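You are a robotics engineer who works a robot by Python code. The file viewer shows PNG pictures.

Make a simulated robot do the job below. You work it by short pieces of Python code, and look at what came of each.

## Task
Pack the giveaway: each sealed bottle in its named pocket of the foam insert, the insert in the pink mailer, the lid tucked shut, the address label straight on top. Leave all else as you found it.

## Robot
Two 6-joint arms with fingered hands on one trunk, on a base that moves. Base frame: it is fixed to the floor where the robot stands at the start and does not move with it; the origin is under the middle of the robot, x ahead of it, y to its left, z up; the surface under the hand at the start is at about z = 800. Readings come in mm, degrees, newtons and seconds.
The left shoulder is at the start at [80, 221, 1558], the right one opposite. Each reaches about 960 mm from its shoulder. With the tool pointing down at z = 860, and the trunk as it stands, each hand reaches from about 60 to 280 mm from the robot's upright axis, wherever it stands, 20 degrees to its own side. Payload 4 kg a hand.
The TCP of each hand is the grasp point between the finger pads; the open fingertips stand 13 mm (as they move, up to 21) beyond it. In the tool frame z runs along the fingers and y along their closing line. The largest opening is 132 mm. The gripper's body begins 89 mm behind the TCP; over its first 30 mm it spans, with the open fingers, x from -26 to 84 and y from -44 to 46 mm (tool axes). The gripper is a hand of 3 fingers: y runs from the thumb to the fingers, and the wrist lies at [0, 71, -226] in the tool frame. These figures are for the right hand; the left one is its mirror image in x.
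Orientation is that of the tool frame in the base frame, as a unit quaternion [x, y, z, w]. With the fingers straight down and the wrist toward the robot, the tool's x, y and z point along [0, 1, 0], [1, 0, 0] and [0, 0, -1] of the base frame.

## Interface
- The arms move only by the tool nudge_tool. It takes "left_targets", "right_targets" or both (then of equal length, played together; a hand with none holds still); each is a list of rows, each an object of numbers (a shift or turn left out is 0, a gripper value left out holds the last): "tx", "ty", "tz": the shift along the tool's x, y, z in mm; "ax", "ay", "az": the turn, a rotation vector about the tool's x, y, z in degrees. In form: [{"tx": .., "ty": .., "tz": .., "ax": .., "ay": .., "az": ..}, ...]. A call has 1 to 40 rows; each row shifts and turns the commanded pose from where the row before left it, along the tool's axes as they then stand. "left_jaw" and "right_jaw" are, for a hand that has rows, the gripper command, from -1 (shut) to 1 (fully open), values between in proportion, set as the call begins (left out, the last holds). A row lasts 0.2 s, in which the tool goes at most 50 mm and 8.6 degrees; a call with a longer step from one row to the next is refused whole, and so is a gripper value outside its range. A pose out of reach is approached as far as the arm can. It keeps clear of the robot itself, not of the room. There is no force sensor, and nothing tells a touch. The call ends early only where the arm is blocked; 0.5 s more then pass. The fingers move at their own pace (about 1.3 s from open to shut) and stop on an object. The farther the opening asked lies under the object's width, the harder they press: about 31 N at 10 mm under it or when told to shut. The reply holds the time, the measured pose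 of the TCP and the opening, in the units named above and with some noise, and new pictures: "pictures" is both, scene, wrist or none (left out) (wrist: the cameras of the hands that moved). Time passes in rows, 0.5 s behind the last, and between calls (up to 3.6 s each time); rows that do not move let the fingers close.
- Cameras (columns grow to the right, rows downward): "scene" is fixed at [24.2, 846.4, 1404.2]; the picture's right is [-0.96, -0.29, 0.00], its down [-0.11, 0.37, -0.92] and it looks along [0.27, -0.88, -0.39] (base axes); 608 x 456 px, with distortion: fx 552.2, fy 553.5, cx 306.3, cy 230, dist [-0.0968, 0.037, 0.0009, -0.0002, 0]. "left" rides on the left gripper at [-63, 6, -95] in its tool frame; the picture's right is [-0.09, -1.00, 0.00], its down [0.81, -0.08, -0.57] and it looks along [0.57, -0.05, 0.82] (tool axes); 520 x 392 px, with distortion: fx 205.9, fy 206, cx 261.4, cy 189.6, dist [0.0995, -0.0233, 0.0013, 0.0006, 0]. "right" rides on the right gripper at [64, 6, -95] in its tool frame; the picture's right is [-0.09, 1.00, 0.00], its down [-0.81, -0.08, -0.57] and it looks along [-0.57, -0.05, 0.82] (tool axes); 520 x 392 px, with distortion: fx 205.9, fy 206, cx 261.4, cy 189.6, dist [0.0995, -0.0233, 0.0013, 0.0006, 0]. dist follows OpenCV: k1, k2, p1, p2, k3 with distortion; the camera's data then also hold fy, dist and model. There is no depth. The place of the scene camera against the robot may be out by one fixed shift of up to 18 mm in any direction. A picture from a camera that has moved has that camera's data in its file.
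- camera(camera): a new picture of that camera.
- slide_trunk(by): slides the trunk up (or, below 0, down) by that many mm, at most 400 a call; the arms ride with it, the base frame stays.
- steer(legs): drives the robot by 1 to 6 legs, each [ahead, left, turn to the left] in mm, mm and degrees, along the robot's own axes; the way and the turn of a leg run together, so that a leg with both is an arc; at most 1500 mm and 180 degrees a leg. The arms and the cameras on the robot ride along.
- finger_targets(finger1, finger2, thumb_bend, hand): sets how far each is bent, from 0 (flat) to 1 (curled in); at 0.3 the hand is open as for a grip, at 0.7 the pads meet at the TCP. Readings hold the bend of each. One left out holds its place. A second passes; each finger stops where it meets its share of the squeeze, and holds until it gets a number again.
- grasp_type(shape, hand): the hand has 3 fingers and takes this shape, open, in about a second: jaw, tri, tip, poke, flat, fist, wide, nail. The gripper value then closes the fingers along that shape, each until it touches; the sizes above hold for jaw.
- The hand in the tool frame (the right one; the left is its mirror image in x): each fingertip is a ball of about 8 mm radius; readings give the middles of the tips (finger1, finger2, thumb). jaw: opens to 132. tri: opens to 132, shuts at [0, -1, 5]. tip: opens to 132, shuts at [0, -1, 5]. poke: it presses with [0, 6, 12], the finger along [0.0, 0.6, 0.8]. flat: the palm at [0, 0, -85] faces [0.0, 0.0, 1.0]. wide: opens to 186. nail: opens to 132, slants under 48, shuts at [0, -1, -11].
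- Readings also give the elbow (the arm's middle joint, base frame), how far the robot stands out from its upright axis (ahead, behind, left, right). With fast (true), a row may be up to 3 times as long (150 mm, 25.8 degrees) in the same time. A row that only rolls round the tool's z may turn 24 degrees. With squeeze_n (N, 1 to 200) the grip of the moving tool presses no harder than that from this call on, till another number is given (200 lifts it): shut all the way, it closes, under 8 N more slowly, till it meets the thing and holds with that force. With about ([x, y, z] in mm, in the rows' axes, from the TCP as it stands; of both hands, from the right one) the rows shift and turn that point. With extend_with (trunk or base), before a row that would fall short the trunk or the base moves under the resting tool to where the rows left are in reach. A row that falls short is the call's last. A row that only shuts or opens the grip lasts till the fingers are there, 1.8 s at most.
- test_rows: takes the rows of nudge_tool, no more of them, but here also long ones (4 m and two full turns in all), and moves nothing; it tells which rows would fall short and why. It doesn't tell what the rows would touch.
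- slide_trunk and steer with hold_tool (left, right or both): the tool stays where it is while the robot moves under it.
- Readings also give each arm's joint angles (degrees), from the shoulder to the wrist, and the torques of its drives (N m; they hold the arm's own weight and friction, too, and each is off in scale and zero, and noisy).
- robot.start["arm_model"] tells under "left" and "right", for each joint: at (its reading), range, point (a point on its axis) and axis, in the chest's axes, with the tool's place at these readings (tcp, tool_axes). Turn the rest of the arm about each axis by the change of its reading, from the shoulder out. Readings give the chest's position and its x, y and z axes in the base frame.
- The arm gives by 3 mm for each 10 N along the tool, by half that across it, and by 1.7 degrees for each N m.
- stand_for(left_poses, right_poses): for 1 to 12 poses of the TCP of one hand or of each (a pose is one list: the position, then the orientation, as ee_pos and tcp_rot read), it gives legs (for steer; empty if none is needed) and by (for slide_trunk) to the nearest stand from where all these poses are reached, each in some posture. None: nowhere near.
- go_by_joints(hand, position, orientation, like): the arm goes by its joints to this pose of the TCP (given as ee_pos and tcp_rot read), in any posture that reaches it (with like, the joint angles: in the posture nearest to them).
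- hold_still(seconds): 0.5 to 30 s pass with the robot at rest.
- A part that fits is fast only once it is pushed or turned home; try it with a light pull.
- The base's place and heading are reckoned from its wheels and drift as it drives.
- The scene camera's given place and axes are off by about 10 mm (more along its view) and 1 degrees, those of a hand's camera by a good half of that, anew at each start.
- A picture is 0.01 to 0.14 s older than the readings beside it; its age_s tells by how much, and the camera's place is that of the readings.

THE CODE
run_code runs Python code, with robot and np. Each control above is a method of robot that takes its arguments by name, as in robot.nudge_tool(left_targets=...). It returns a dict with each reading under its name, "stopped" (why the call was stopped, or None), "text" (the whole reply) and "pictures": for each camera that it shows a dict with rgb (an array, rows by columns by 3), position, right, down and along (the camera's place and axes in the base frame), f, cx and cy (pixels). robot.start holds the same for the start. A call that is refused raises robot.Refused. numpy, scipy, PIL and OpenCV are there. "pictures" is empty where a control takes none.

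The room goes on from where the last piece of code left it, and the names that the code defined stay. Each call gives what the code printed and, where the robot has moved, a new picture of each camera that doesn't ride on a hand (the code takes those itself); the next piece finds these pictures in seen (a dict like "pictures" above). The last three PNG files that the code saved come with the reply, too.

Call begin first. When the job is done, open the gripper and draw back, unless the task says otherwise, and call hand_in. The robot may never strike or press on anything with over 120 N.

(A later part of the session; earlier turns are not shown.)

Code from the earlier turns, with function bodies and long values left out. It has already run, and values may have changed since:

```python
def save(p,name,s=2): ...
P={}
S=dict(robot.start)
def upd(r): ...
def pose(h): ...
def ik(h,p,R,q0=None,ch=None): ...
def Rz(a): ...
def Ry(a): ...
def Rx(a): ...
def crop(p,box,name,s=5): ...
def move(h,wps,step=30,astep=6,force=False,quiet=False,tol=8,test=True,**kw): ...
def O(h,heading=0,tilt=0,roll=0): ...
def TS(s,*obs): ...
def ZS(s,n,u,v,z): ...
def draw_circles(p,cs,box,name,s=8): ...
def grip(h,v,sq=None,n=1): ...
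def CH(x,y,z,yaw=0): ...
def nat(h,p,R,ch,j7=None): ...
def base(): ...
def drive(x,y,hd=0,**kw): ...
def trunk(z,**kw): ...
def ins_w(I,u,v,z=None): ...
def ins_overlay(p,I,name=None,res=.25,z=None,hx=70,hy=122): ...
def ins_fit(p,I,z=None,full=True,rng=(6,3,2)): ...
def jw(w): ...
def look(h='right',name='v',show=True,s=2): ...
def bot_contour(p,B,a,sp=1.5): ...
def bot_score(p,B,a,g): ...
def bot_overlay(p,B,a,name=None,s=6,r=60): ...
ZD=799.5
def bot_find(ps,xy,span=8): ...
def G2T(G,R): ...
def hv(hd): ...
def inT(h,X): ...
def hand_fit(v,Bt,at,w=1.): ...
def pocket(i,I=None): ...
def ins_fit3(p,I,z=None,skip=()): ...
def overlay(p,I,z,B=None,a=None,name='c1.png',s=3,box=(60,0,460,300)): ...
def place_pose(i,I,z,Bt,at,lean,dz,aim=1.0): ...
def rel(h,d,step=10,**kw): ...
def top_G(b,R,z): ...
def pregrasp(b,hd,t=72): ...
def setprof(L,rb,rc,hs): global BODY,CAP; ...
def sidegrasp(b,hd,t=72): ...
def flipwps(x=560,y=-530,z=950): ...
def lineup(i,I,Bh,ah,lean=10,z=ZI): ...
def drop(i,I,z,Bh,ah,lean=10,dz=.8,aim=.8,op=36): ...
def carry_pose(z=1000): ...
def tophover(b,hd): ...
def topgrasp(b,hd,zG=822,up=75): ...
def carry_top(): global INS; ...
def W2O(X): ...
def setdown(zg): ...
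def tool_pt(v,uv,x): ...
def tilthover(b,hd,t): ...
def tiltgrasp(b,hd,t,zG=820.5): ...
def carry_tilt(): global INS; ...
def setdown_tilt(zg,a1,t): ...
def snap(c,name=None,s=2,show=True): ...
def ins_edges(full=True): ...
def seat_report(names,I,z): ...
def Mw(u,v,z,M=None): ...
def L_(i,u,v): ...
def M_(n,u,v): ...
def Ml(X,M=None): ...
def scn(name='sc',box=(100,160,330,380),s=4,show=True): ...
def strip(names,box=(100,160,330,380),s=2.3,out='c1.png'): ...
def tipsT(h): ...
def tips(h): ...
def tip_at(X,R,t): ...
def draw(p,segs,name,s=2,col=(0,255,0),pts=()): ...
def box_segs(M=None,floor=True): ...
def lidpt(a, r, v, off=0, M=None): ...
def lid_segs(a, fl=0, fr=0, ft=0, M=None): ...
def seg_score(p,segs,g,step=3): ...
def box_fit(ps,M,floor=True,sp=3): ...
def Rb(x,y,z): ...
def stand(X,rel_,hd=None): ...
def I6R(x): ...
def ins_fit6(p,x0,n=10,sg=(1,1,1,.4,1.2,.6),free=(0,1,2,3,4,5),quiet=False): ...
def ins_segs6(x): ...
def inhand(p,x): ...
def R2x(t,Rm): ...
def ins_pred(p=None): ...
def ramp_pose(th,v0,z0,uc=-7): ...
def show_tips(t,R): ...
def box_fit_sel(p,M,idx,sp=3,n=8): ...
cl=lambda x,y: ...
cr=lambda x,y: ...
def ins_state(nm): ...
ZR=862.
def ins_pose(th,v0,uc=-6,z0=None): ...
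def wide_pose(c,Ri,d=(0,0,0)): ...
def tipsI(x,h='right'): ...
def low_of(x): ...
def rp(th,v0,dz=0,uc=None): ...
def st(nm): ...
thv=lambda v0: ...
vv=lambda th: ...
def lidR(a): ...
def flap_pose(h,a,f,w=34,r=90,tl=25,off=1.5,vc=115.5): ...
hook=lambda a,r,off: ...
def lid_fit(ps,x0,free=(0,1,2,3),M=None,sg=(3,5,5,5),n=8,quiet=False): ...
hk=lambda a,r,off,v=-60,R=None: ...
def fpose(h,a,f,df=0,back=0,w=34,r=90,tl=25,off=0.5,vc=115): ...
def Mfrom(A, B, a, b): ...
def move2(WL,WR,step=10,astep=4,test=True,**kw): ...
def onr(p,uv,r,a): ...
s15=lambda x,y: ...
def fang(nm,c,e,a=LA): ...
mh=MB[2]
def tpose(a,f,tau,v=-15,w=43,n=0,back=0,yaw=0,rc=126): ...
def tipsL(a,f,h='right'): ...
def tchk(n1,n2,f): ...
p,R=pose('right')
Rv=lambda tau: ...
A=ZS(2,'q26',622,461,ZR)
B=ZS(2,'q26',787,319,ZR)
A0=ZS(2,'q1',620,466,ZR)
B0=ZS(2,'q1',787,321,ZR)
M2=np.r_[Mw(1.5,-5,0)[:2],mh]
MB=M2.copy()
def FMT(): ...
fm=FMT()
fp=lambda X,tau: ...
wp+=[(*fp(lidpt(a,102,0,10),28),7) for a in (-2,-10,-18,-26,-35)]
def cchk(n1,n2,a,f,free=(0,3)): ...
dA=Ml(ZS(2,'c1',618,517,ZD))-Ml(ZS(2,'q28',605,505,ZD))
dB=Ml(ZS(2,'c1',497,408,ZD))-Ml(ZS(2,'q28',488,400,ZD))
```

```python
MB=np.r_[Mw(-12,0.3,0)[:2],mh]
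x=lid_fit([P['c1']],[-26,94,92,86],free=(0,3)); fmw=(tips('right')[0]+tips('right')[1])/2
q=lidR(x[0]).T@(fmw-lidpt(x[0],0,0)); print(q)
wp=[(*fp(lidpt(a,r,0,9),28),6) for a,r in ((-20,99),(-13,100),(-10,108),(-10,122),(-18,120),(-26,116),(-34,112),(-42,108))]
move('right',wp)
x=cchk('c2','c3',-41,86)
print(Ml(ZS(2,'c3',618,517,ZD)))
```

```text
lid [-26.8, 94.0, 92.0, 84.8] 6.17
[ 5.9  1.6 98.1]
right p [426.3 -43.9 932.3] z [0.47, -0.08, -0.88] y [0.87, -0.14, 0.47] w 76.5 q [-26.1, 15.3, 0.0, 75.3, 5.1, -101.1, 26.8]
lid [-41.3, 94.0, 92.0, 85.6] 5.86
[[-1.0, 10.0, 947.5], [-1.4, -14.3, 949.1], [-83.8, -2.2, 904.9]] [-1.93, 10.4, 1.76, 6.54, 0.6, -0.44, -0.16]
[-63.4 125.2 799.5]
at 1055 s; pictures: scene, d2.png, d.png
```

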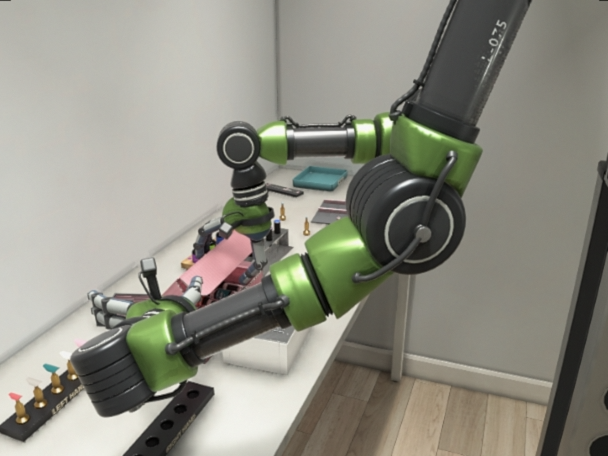

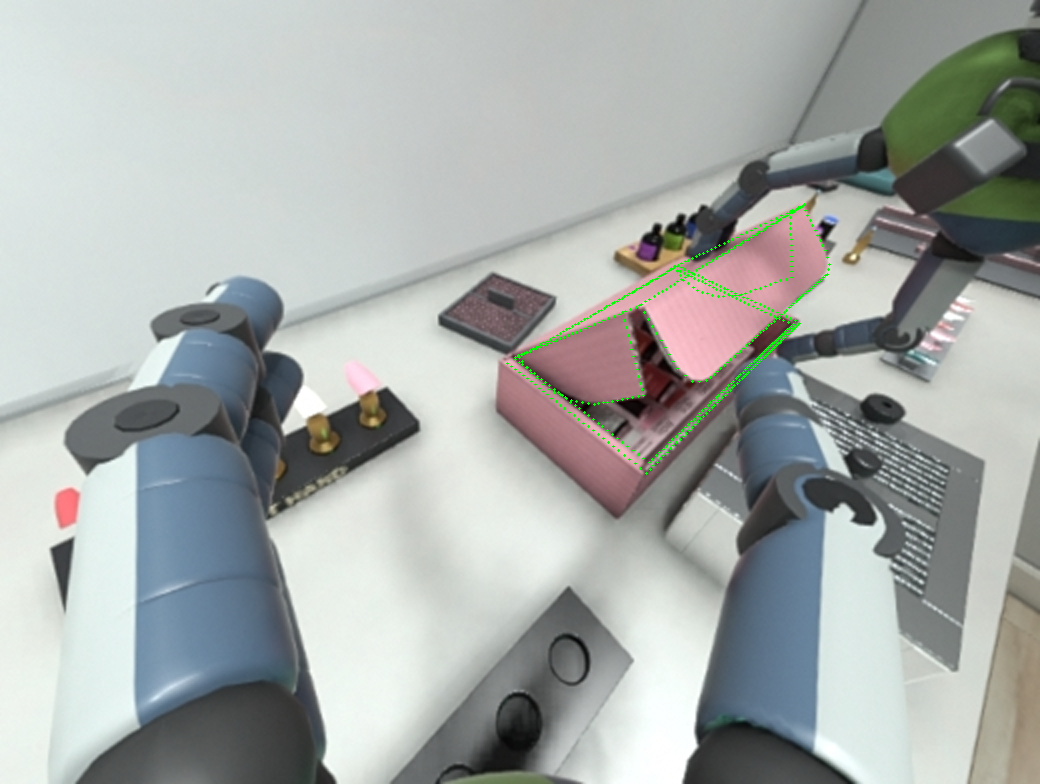

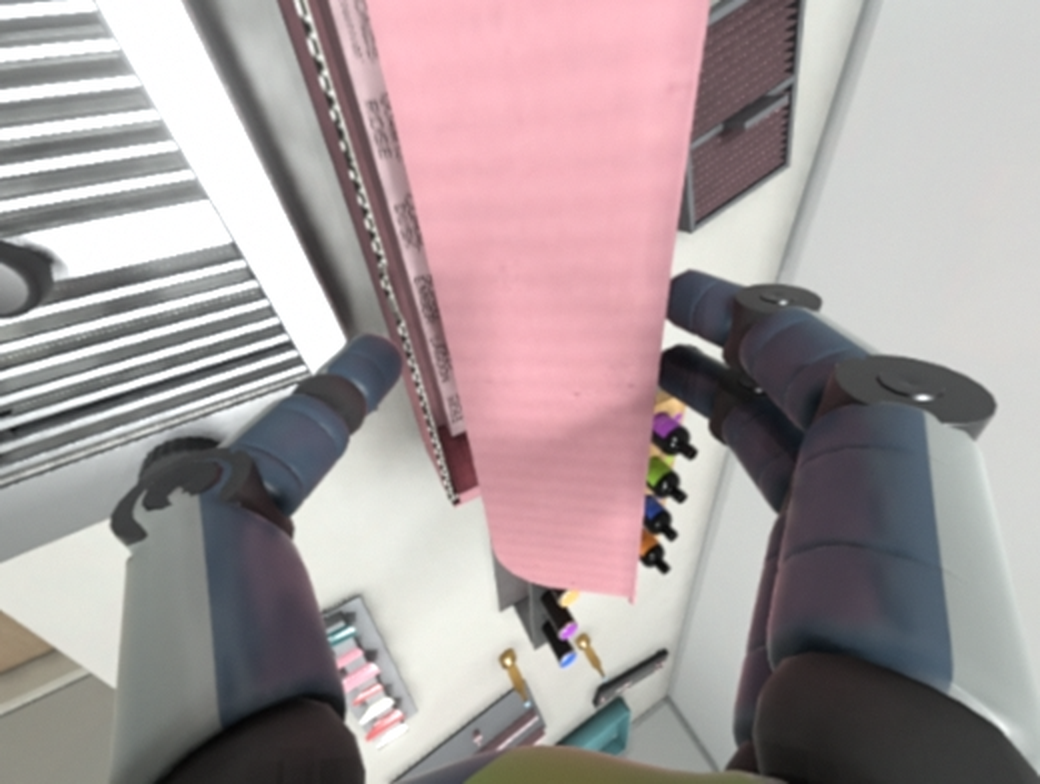

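```python
move('right',[(*fp(lidpt(a,r,0,8),tau),6,3) for a,r,tau in ((-48,106,24),(-54,104,21))])
x=cchk('c4','c5',-53,86)
p,R=pose('right')
move('right',[(p+R[:,1]*13.5,R,4)],right_jaw=jw(49),squeeze_n=8)
x=cchk('c6','c7',x[0],86); print(tipsT('right').round(1).tolist(),tipsL(x[0],x[3]))
```

```text
right p [411.2 -39.2 917.6] z [0.35, -0.06, -0.93] y [0.92, -0.15, 0.36] w 75.1 q [-25.4, 17.7, 0.0, 70.3, 8.6, -104.9, 26.8]
lid [-53.8, 94.0, 92.0, 86.3] 5.46
[[-16.5, 10.8, 928.9], [-15.8, -12.4, 928.1], [-103.0, -0.1, 895.6]] [-2.48, 13.6, 2.81, 6.71, 0.81, -0.38, -0.24]
right p [423.2 -40.6 924. ] z [0.35, -0.05, -0.93] y [0.92, -0.15, 0.36] w 53.3 q [-24.8, 19.7, 0.0, 68.2, 8.4, -105.0, 26.0]
lid [-54.0, 94.0, 92.0, 86.2] 5.09
[[-12.3, 11.5, 929.6], [-13.3, -12.9, 929.8], [-78.2, 0.2, 907.5]] [-1.88, 13.87, 1.42, 6.63, 0.61, -0.45, -0.15]
[[12.1, 36.3, 5.8], [-12.3, 35.5, 5.3], [0.6, -33.1, 3.0]] [[-11.8, -24.2], [-11.3, -23.3], [47.3, 12.3]]
at 1059 s; pictures: scene, d2.png, d.png
```

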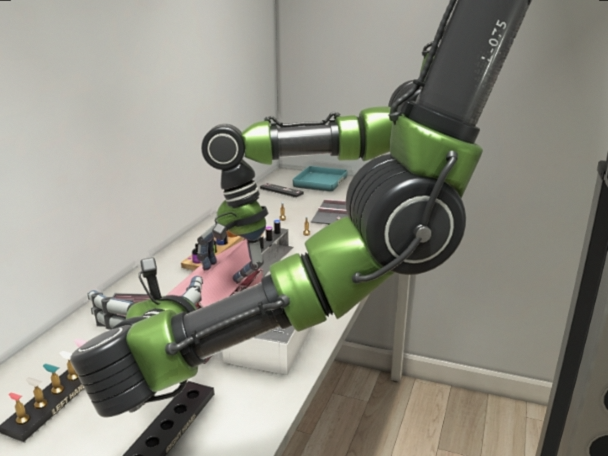

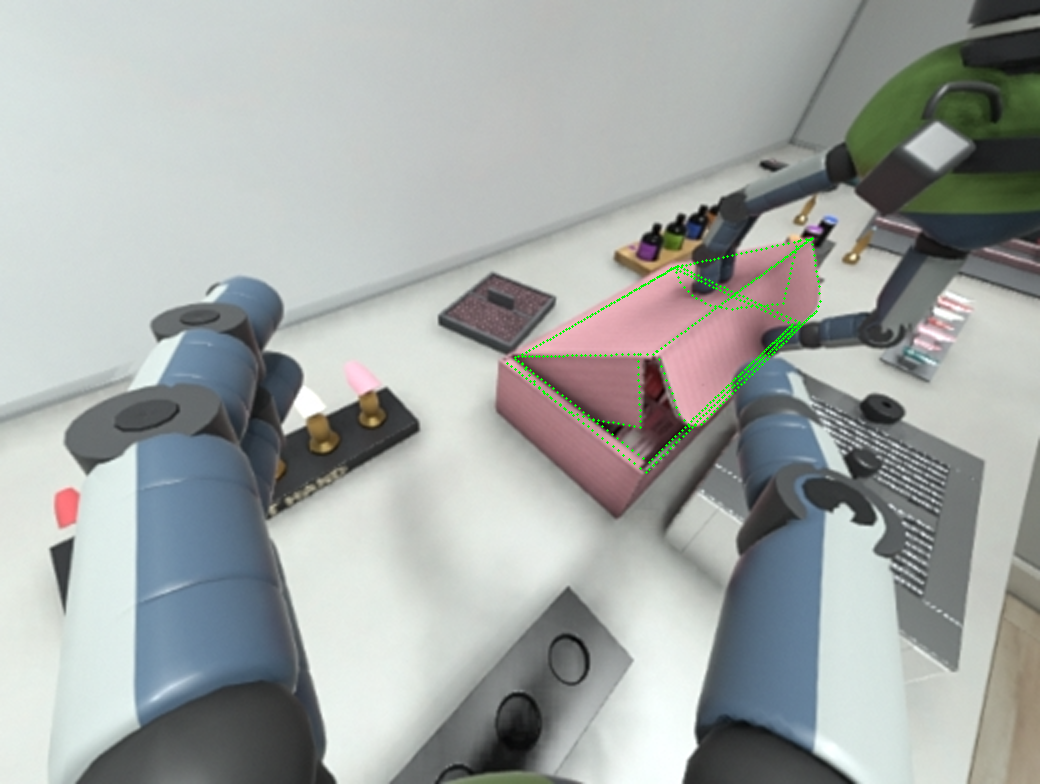

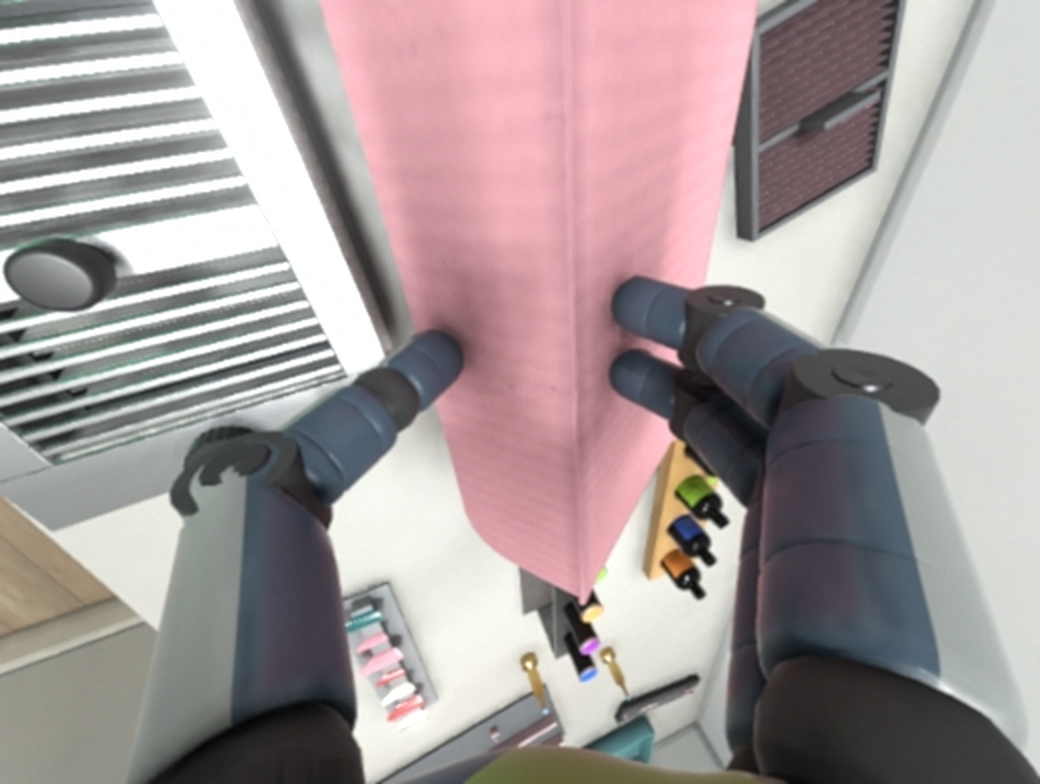

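```python
upd(robot.hold_still(seconds=.5)); snap('right')
print(S['right_grip_width'],tipsT('right').round(1).tolist(),tipsL(x[0],x[3]))
def vpose(a,f,r=104,off=8,n=7):
    T=tipsT('right'); fm_=(T[0]+T[1])/2; dT=T[2]-fm_; D=np.hypot(dT[1],dT[2]); F=lidpt(a,r,0,off)
    fr=np.radians(f); best=None
    for w in np.arange(10,60,.1):
        X=lidpt(a,126+w*np.cos(fr)+n*np.sin(fr),0,-(w*np.sin(fr)-n*np.cos(fr)))
        e=abs(np.linalg.norm(X-F)-D)
        if best is None or e<best[0]: best=(e,w,X)
    d=Ml(best[2])-Ml(F); tau=np.degrees(np.arctan2(-d[2],-d[0]))-np.degrees(np.arctan2(dT[2],-dT[1]))
    R=Rv(tau); print('a',a,'f',f,'w %.1f tau %.1f'%(best[1],tau),Ml(best[2]).round(1))
    return F-R@fm_,R
for a,f in ((-55,90),(-56,97),(-58,107),(-64,107),(-69,106)): vpose(a,f)
```

```text
46.6 [[12.3, 31.9, 5.0], [-12.2, 32.9, 5.3], [-0.5, -30.3, 4.6]] [[-8.3, -21.4], [-9.0, -22.1], [45.7, 9.5]]
a -55 f 90 w 47.6 tau 28.0 [-72.7   0.  899.3]
a -56 f 97 w 49.9 tau 35.1 [-69.8   0.  891.2]
a -58 f 107 w 53.6 tau 46.5 [-64.   -0.  878.8]
a -64 f 107 w 53.6 tau 52.5 [-65.   -0.  865.4]
a -69 f 106 w 53.2 tau 56.5 [-65.7  -0.  854.8]
at 1060 s; pictures: scene
```

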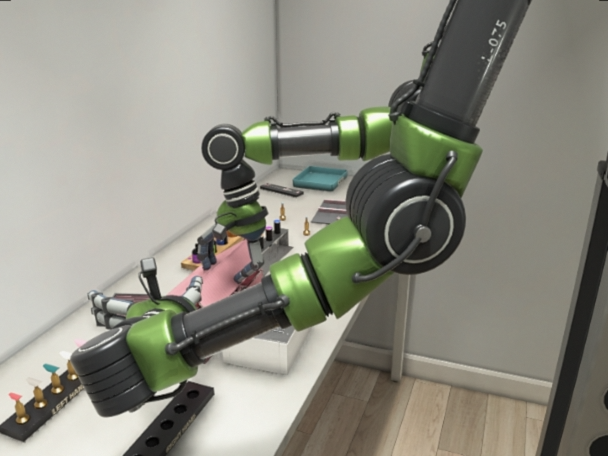

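```python
def vpose(a,f,W,r=97,off=8,n=7):
    fm_=np.array([0,W/2+8.7,5]); dT=np.array([0,-W-16,-.7]); D=np.hypot(dT[1],dT[2]); F=lidpt(a,r,0,off)
    fr=np.radians(f); best=None
    for w in np.arange(10,60,.1):
        X=lidpt(a,126+w*np.cos(fr)+n*np.sin(fr),0,-(w*np.sin(fr)-n*np.cos(fr)))
        e=abs(np.linalg.norm(X-F)-D)
        if best is None or e<best[0]: best=(e,w,X)
    d=Ml(best[2])-Ml(F); tau=np.degrees(np.arctan2(-d[2],-d[0]))-np.degrees(np.arctan2(dT[2],-dT[1]))
    R=Rv(tau); print('a',a,'f',f,'w %.1f tau %.1f'%(best[1],tau),Ml(best[2]).round(1))
    return F-R@fm_,R
t,R=vpose(-58,106,37,r=99)
move('right',[(t,R,2.5,1.8)],right_jaw=jw(38),squeeze_n=10)
upd(robot.hold_still(seconds=.5))
x=cchk('c8','c9',-58,104); print(S['right_grip_width'],tipsT('right').round(1).tolist(),tipsL(x[0],x[3]))
crop(P['c9'],(235,110,435,270),'c1.png',5)
```

```text
a -58 f 106 w 39.4 tau 33.2 [-60.9   0.  892.8]
right p [428.3 -40.7 912.3] z [0.53, -0.09, -0.84] y [0.83, -0.14, 0.54] w 37.1 q [-27.4, 13.6, 0.0, 73.7, 3.3, -93.4, 27.8]
lid [-58.0, 94.0, 92.0, 103.8] 5.17
[[-17.3, 13.4, 922.3], [-17.3, -9.6, 922.1], [-62.7, 2.9, 894.1]] [-1.08, 14.14, 2.03, 7.08, 0.21, 0.33, -0.17]
37.5 [[11.5, 27.1, 4.3], [-11.5, 27.1, 4.6], [0.9, -26.3, 3.5]] [[-2.0, -26.7], [-1.8, -26.9], [39.0, 7.5]]
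at 1063 s; pictures: scene, d2.png, d.png, c1.png
```

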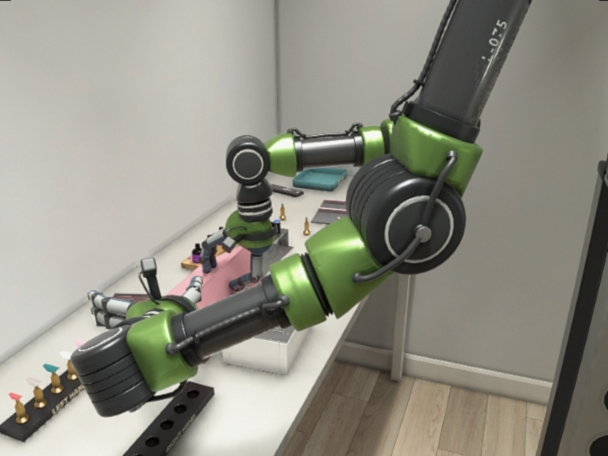

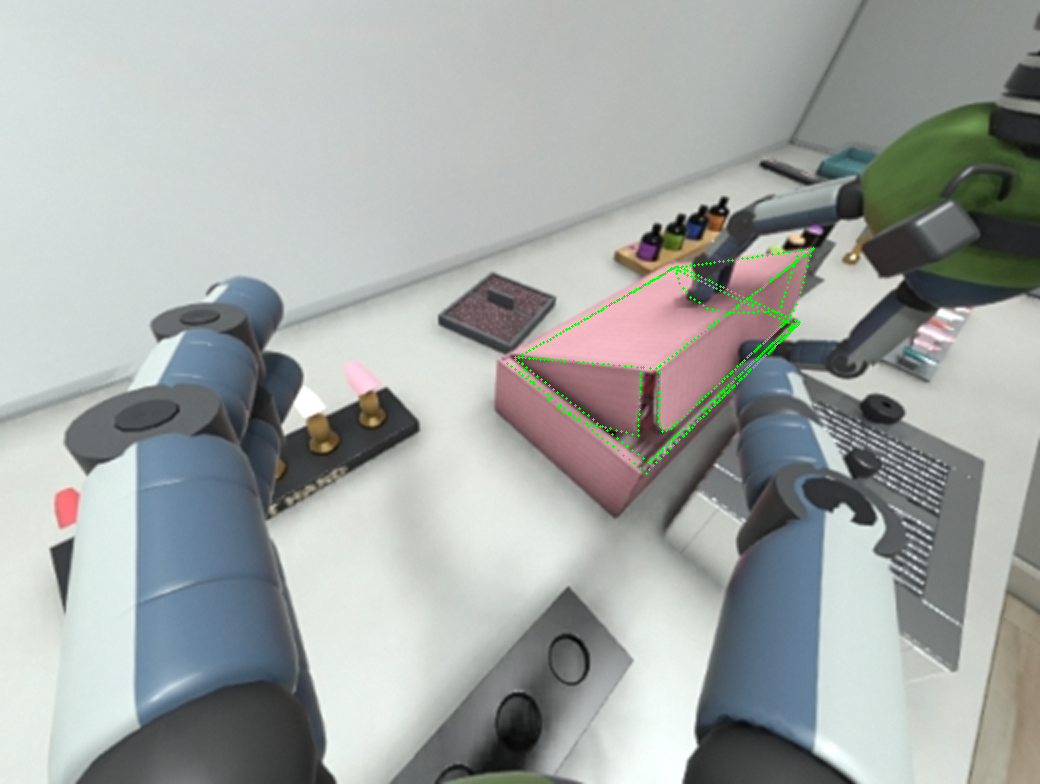

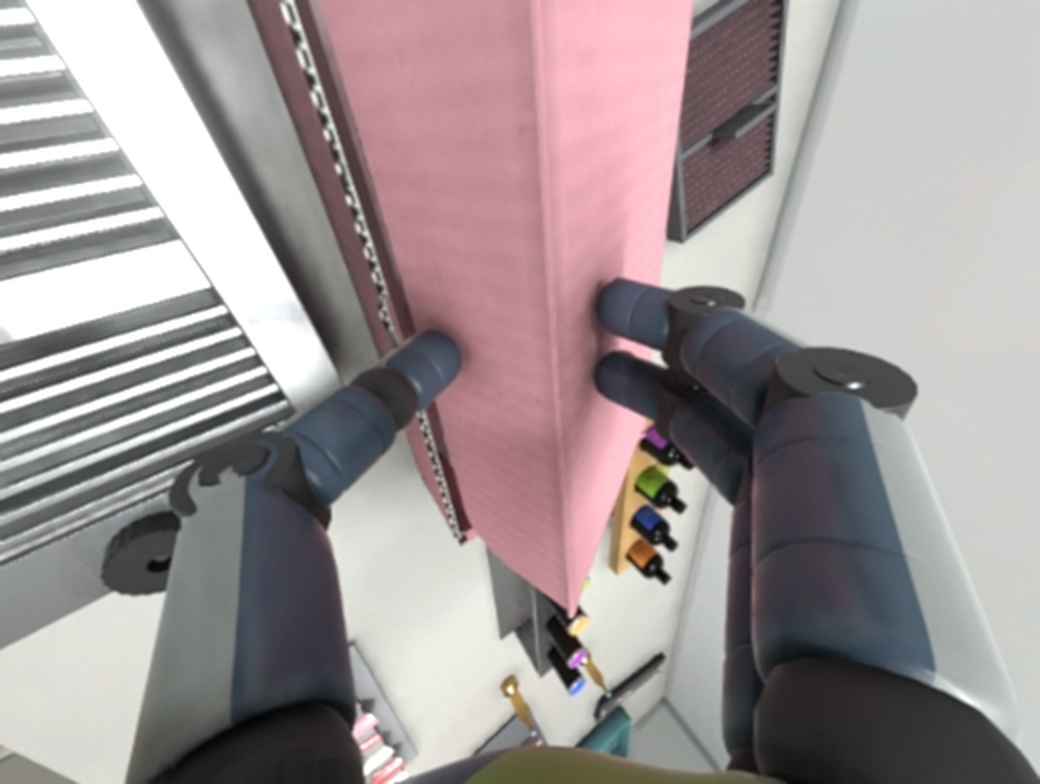

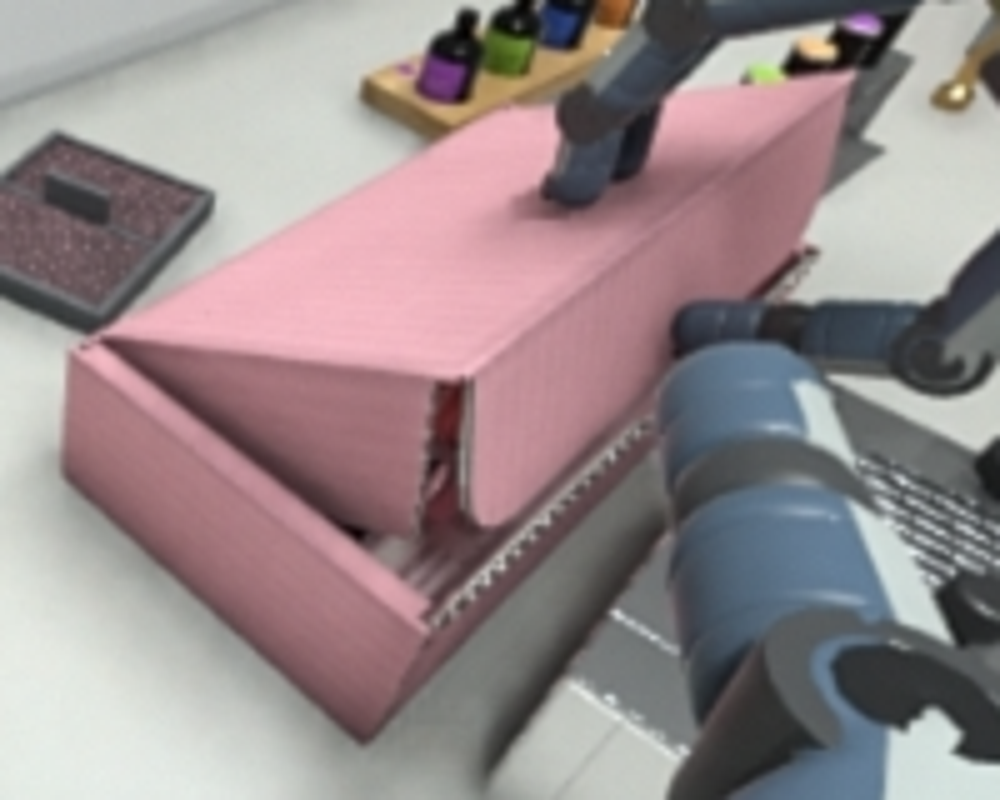

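```python
move('right',[(*vpose(-60,109,37,r=99),2.5,1.8),(*vpose(-64.5,109,37,r=99),2.5,1.8)])
x=cchk('c10','c11',-64,107); print(tipsL(x[0],x[3]))
crop(P['c11'],(235,110,435,270),'c1.png',5)
```

```text
a -60 f 109 w 40.9 tau 38.2 [-60.3   0.  886.2]
a -64.5 f 109 w 40.9 tau 42.7 [-61.8   0.  876.4]
right p [426.5 -42.9 896.7] z [0.68, -0.11, -0.73] y [0.72, -0.12, 0.68] w 36.3 q [-29.5, 8.2, 0.0, 75.8, -1.5, -81.1, 29.9]
lid [-63.9, 94.0, 92.0, 106.4] 4.42
[[-21.8, 11.4, 910.3], [-21.5, -12.5, 910.9], [-62.9, 0.0, 874.1]] [-1.51, 10.37, 1.6, 6.91, 0.24, 0.31, -0.07]
[[2.3, -28.6], [1.7, -28.9], [44.9, 5.8]]
at 1066 s; pictures: scene, d2.png, d.png, c1.png
```

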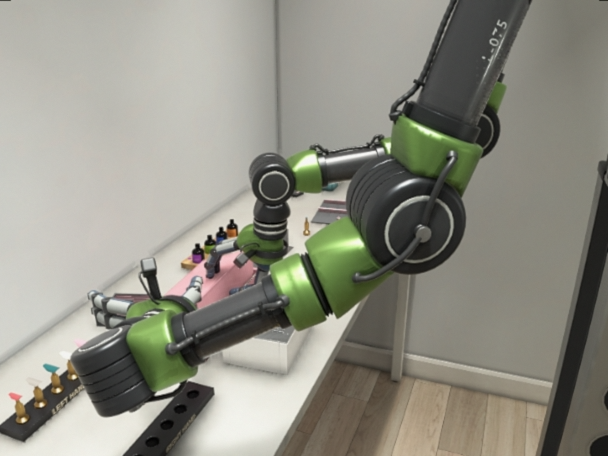

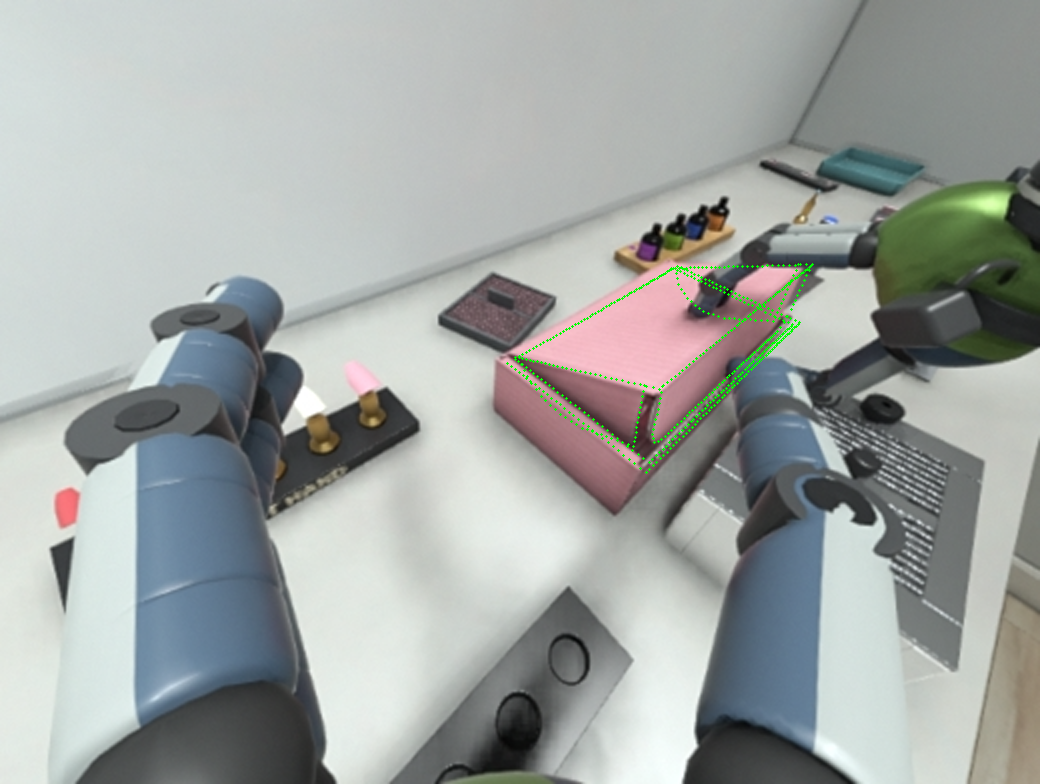

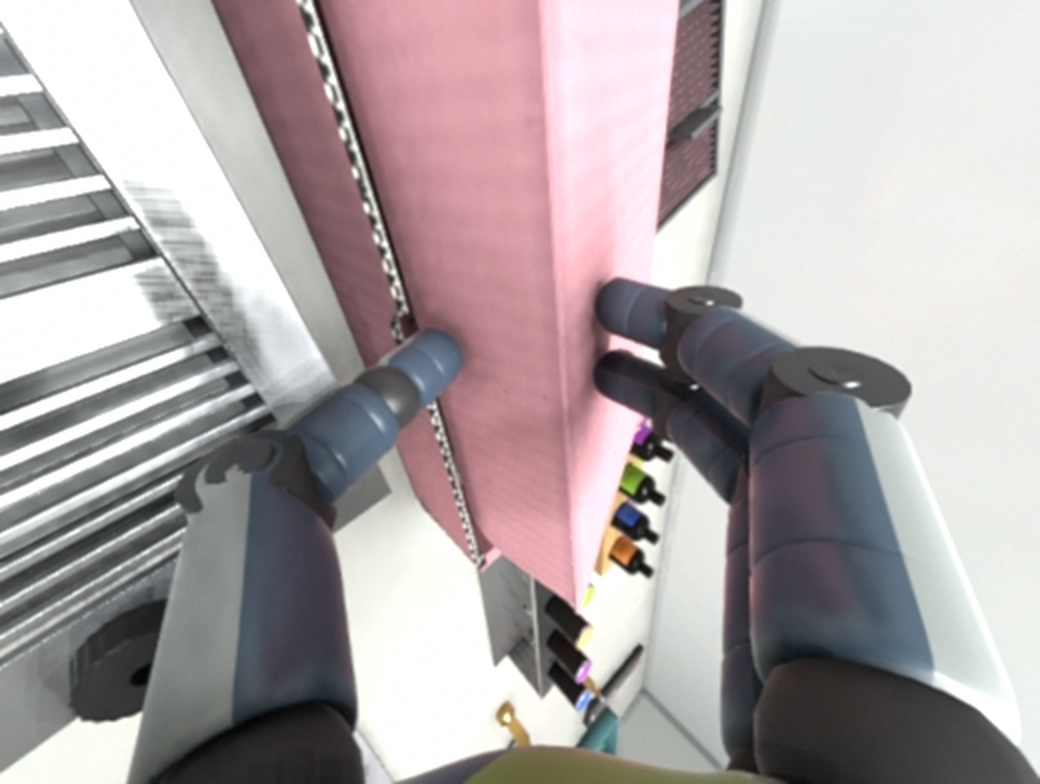

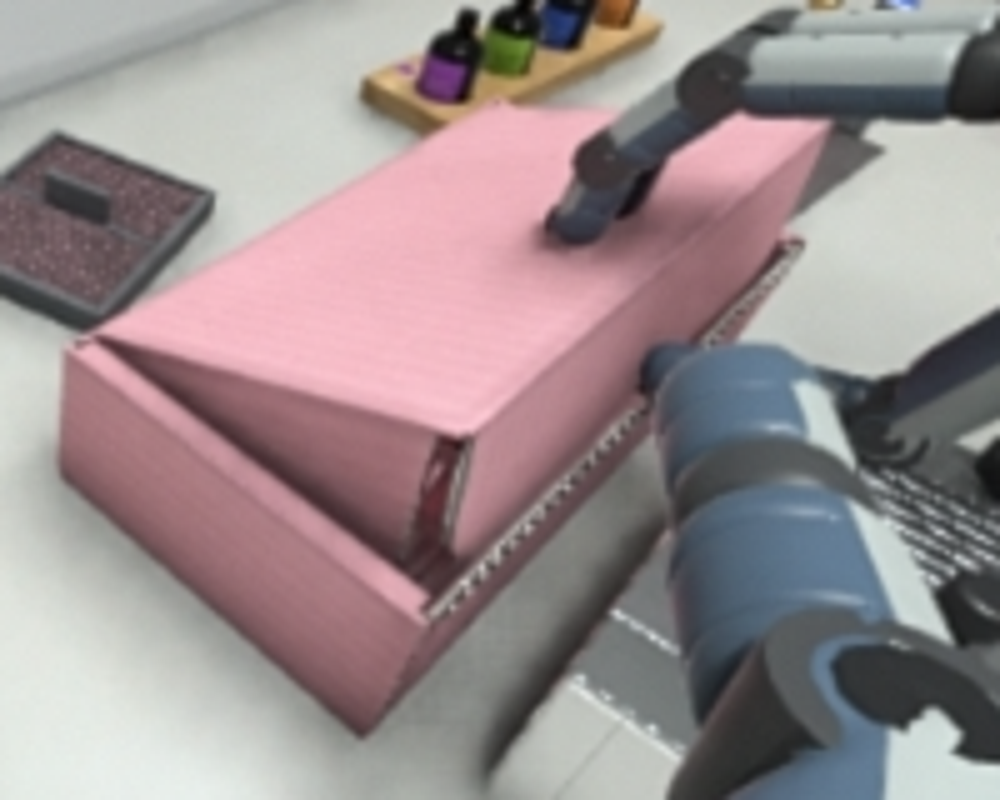

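```python
def rot_about_fm(dF,dtau):
    p,R=pose('right'); f_=FMT(); F=p+R@f_+Rz(mh)@np.array(dF,float); R2=Rz(mh)@Ry(-dtau)@Rz(-mh)@R
    return F-R2@f_,R2
move('right',[(*rot_about_fm((-0.5,0,-6.5),-2),2,1)])
x=cchk('c12','c13',-68,104); print(tipsL(x[0],x[3]))
crop(P['c13'],(235,110,435,270),'c1.png',5)
```

```text
right p [425.5 -43.2 892.8] z [0.65, -0.1, -0.75] y [0.74, -0.12, 0.66] w 37.6 q [-29.1, 9.2, 0.0, 74.1, -0.6, -82.1, 29.4]
lid [-64.5, 94.0, 92.0, 101.7] 4.48
[[-23.5, 11.1, 905.3], [-22.5, -13.7, 905.1], [-66.0, -0.7, 867.7]] [-1.67, 11.74, 1.6, 7.38, 0.27, 0.27, -0.14]
[[4.3, -28.6], [4.3, -29.5], [51.1, 3.7]]
at 1067 s; pictures: scene, d2.png, d.png, c1.png
```

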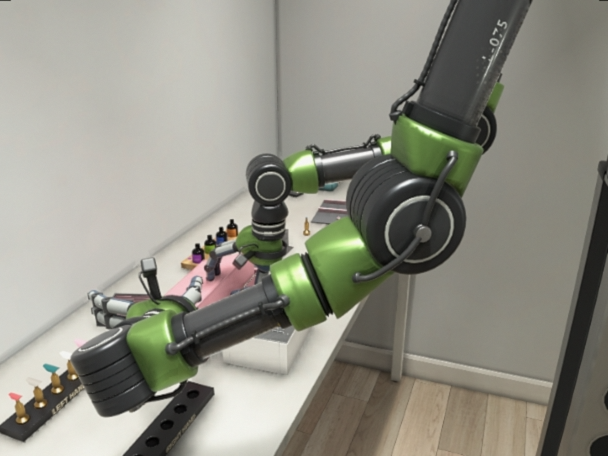

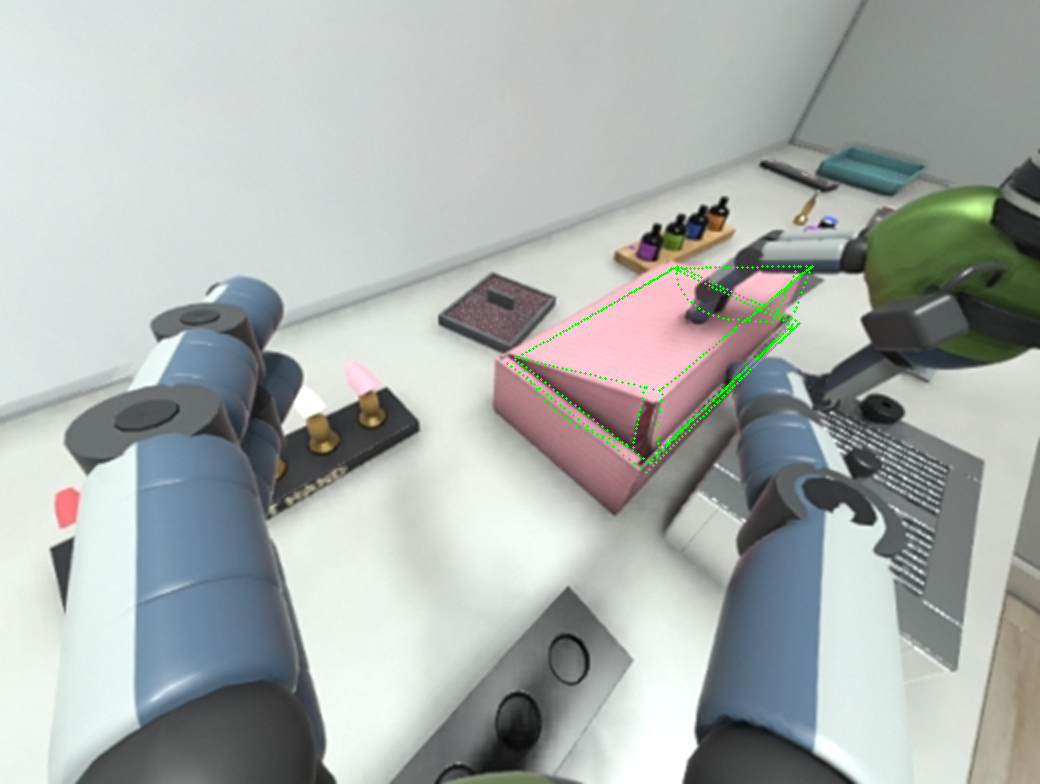

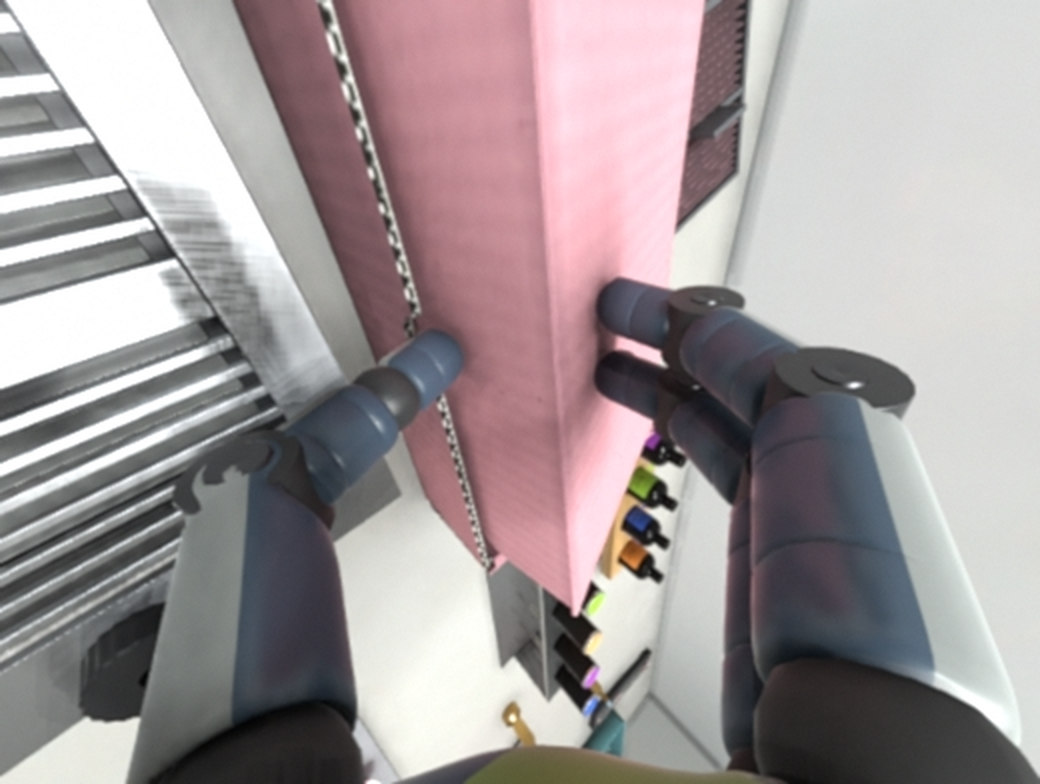

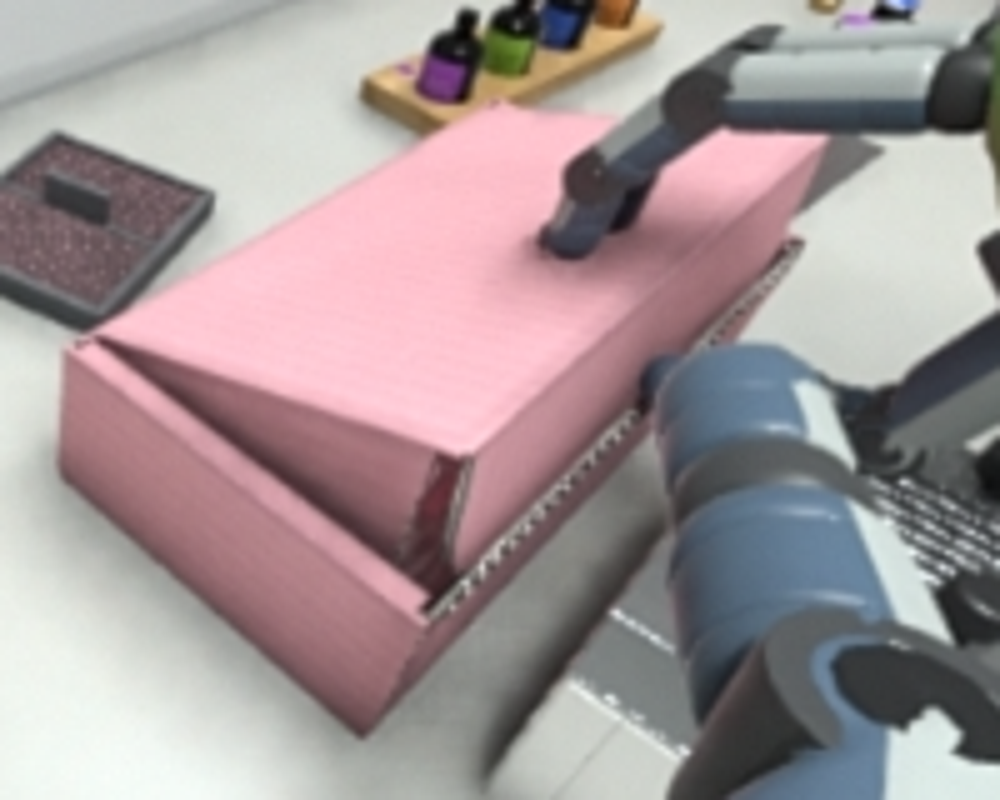

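```python
MB=np.r_[Mw(3,0,0)[:2],mh]
x=lid_fit([P['c13']],[-67,94,92,104],free=(0,3),sg=(1.5,3,3,3))
grip('left',-1,sq=10,n=3); upd(robot.hold_still(seconds=.5))
RLp=O('left',mh-48,40); TL=tipsT('left'); lowi=int(np.argmin((TL@RLp.T)[:,2])); print(TL,lowi)
lp=lambda X:(np.array(X)-RLp@TL[lowi],RLp)
t,R=lp(lidpt(-67,100,88,30)); print(Ml(t),ik('left',t,R,[0,10,0,70,60,-80,30]))
move('left',[(Mw(-45,170,965),O('left',mh-47,58),20,6),(t,R,15,6)])
look('left','c14',True); print([Ml(t).round(1).tolist() for t in tips('left')])
```

```text
lid [-59.8, 94.0, 92.0, 106.4] 4.39
[[-12.4   2.7   4.1]
 [ 12.    2.1   4.3]
 [  0.1  -3.9   3. ]] 1
[-14.1  81.8 939.7] (array([  0.7,  15. ,   0. ,  66.9,  52.6, -94.4,  24.2]), np.float64(2.8157354371831683e-13))
left p [473.   32.6 938.4] z [0.35, -0.54, -0.77] y [0.84, 0.55, 0.0] w 0.0 q [0.8, 14.3, 0.0, 67.9, 52.7, -94.4, 24.4]
[[-3.8, 73.7, 943.0], [-16.7, 87.1, 927.2], [-15.6, 76.9, 935.8]]
at 1076 s; pictures: scene, c14.png
```

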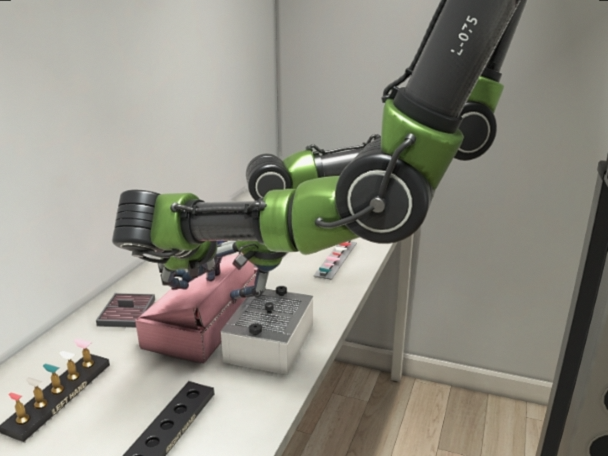

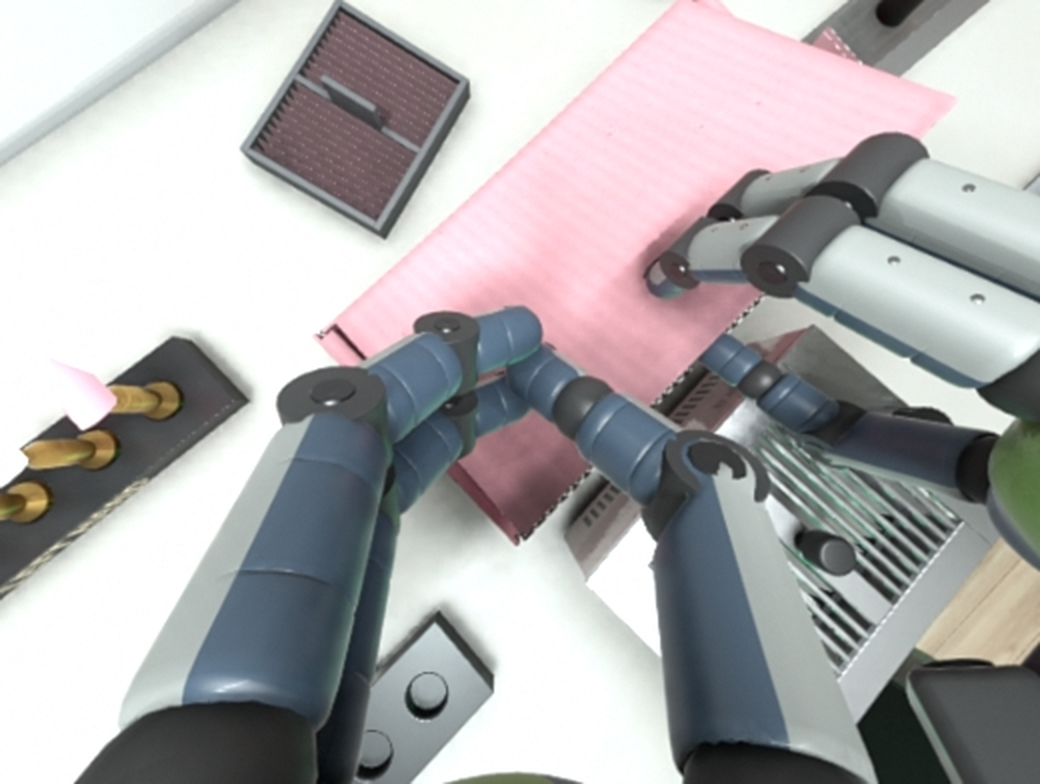

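```python
move('left',[(*lp(Mw(-26,86,912)),6),(*lp(Mw(-27,86,902)),2.5)])
print([Ml(t).round(1).tolist() for t in tips('left')],S['left_joint torques'])
p,R=pose('right')
move('right',[(p+Rz(mh)@np.array([-7,0,5]),R,2.5),(p+Rz(mh)@np.array([-22,-10,30]),R,8),(Mw(-110,-90,960),Rz(mh+10)@Ry(-55)@O('right',60,0),20,6),(Mw(-120,-150,935),O('right',mh+28,72),20,7)],right_jaw=jw(44))
grip('right',1,n=2)
look('right','c15',True); snap('left','c16')
```

```text
left p [461.9  31.8 915.6] z [0.35, -0.54, -0.77] y [0.84, 0.55, 0.0] w 0.0 q [0.6, 13.7, 0.0, 64.5, 52.6, -91.8, 21.2]
[[-13.5, 71.6, 920.4], [-26.4, 84.9, 904.6], [-25.2, 74.8, 913.2]] [1.21, 14.87, -0.43, 4.07, 0.06, -0.11, 0.04]
right p [ 331.7 -179.5  934.8] z [0.9, 0.31, -0.31] y [0.33, -0.94, 0.0] w 44.7 q [22.4, -10.9, 0.0, 77.7, 76.7, -86.3, -11.3]
at 1086 s; pictures: scene, c15.png, c16.png
```

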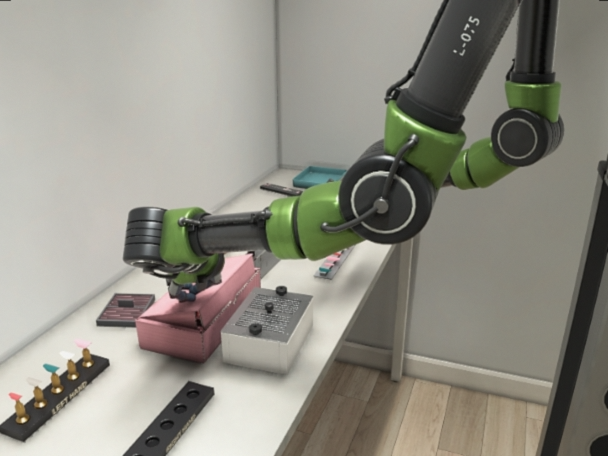

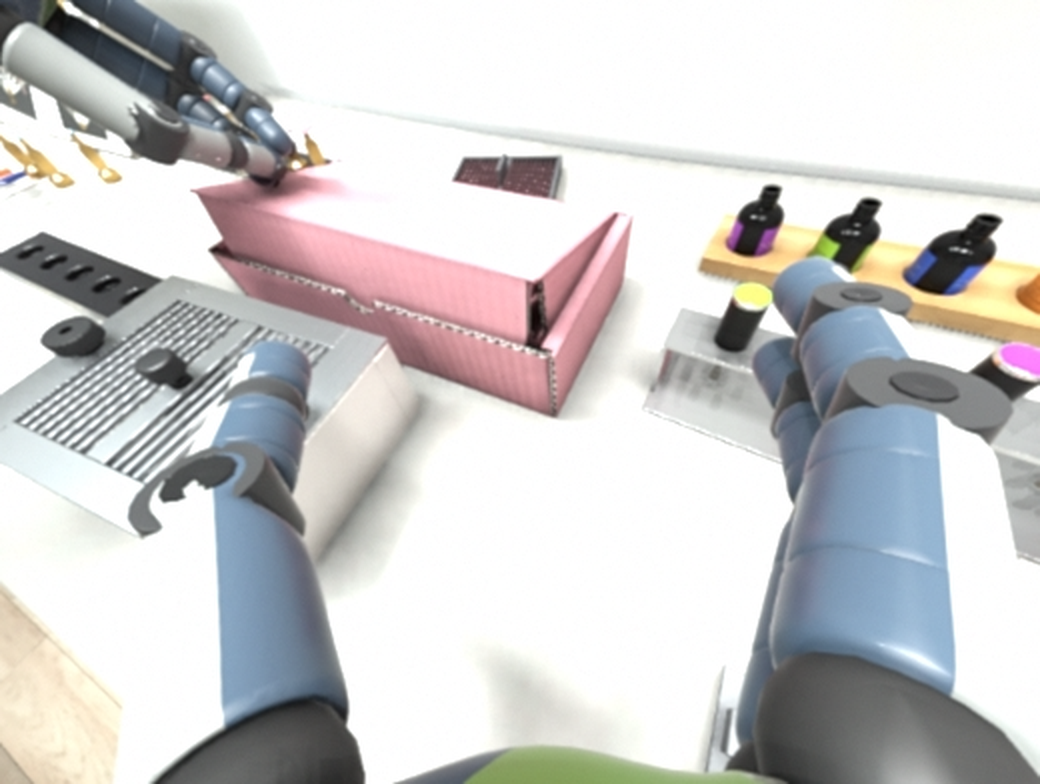

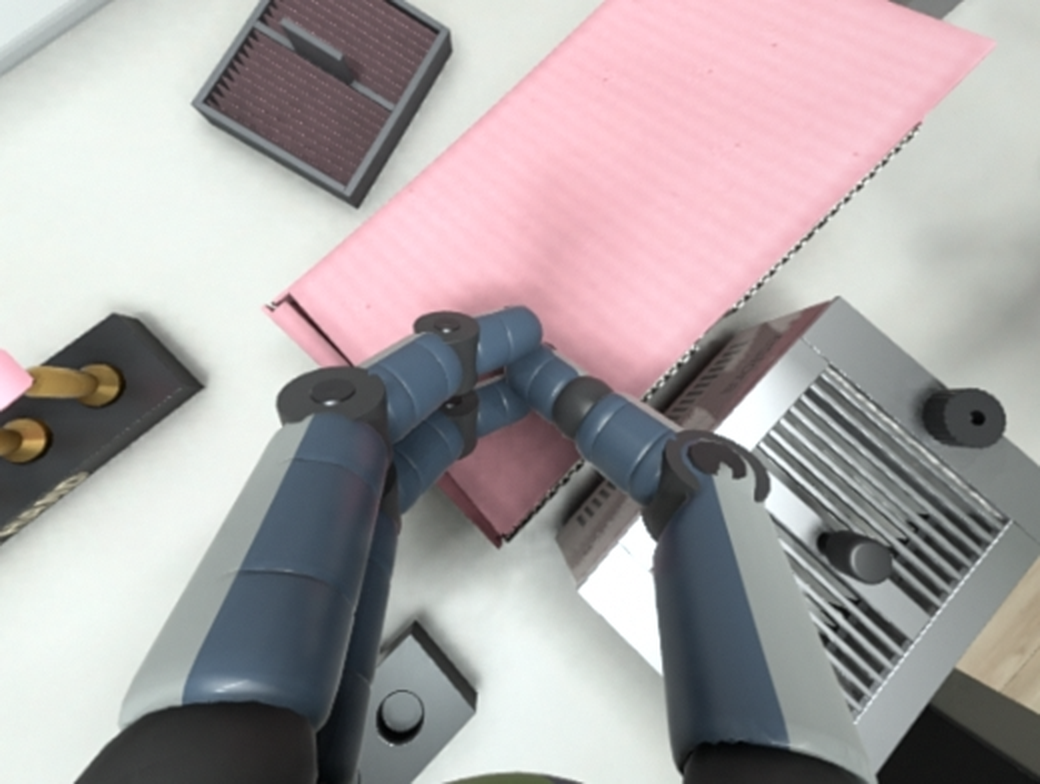

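```python
def lowball(): return Ml(tips('left')[lowi]).round(1)
for k,(u,z) in enumerate(((-30,893),(-32,884),(-33,878))):
    move('left',[(*lp(Mw(u,85,z)),2.5)],quiet=True); upd(robot.hold_still(seconds=.5)); snap('left')
    print(lowball(),S['left_joint torques']); snap('right','e%d'%k,show=False)
strip(['e0','e1','e2'],(80,60,330,220),2.1); crop(P['e2'],(80,60,330,220),'c2.png',4)
```

```text
[-28.5  84.7 892.2] [0.8, 14.53, -0.56, 4.57, 0.34, -0.25, -0.04]
[-33.3  84.8 882.3] [1.1, 14.29, -0.44, 4.23, 0.16, -0.45, 0.08]
[-33.4  84.6 879.9] [1.19, 16.05, -0.52, 4.49, 0.3, -0.06, -0.06]
at 1091 s; pictures: scene, c1.png, c2.png
```

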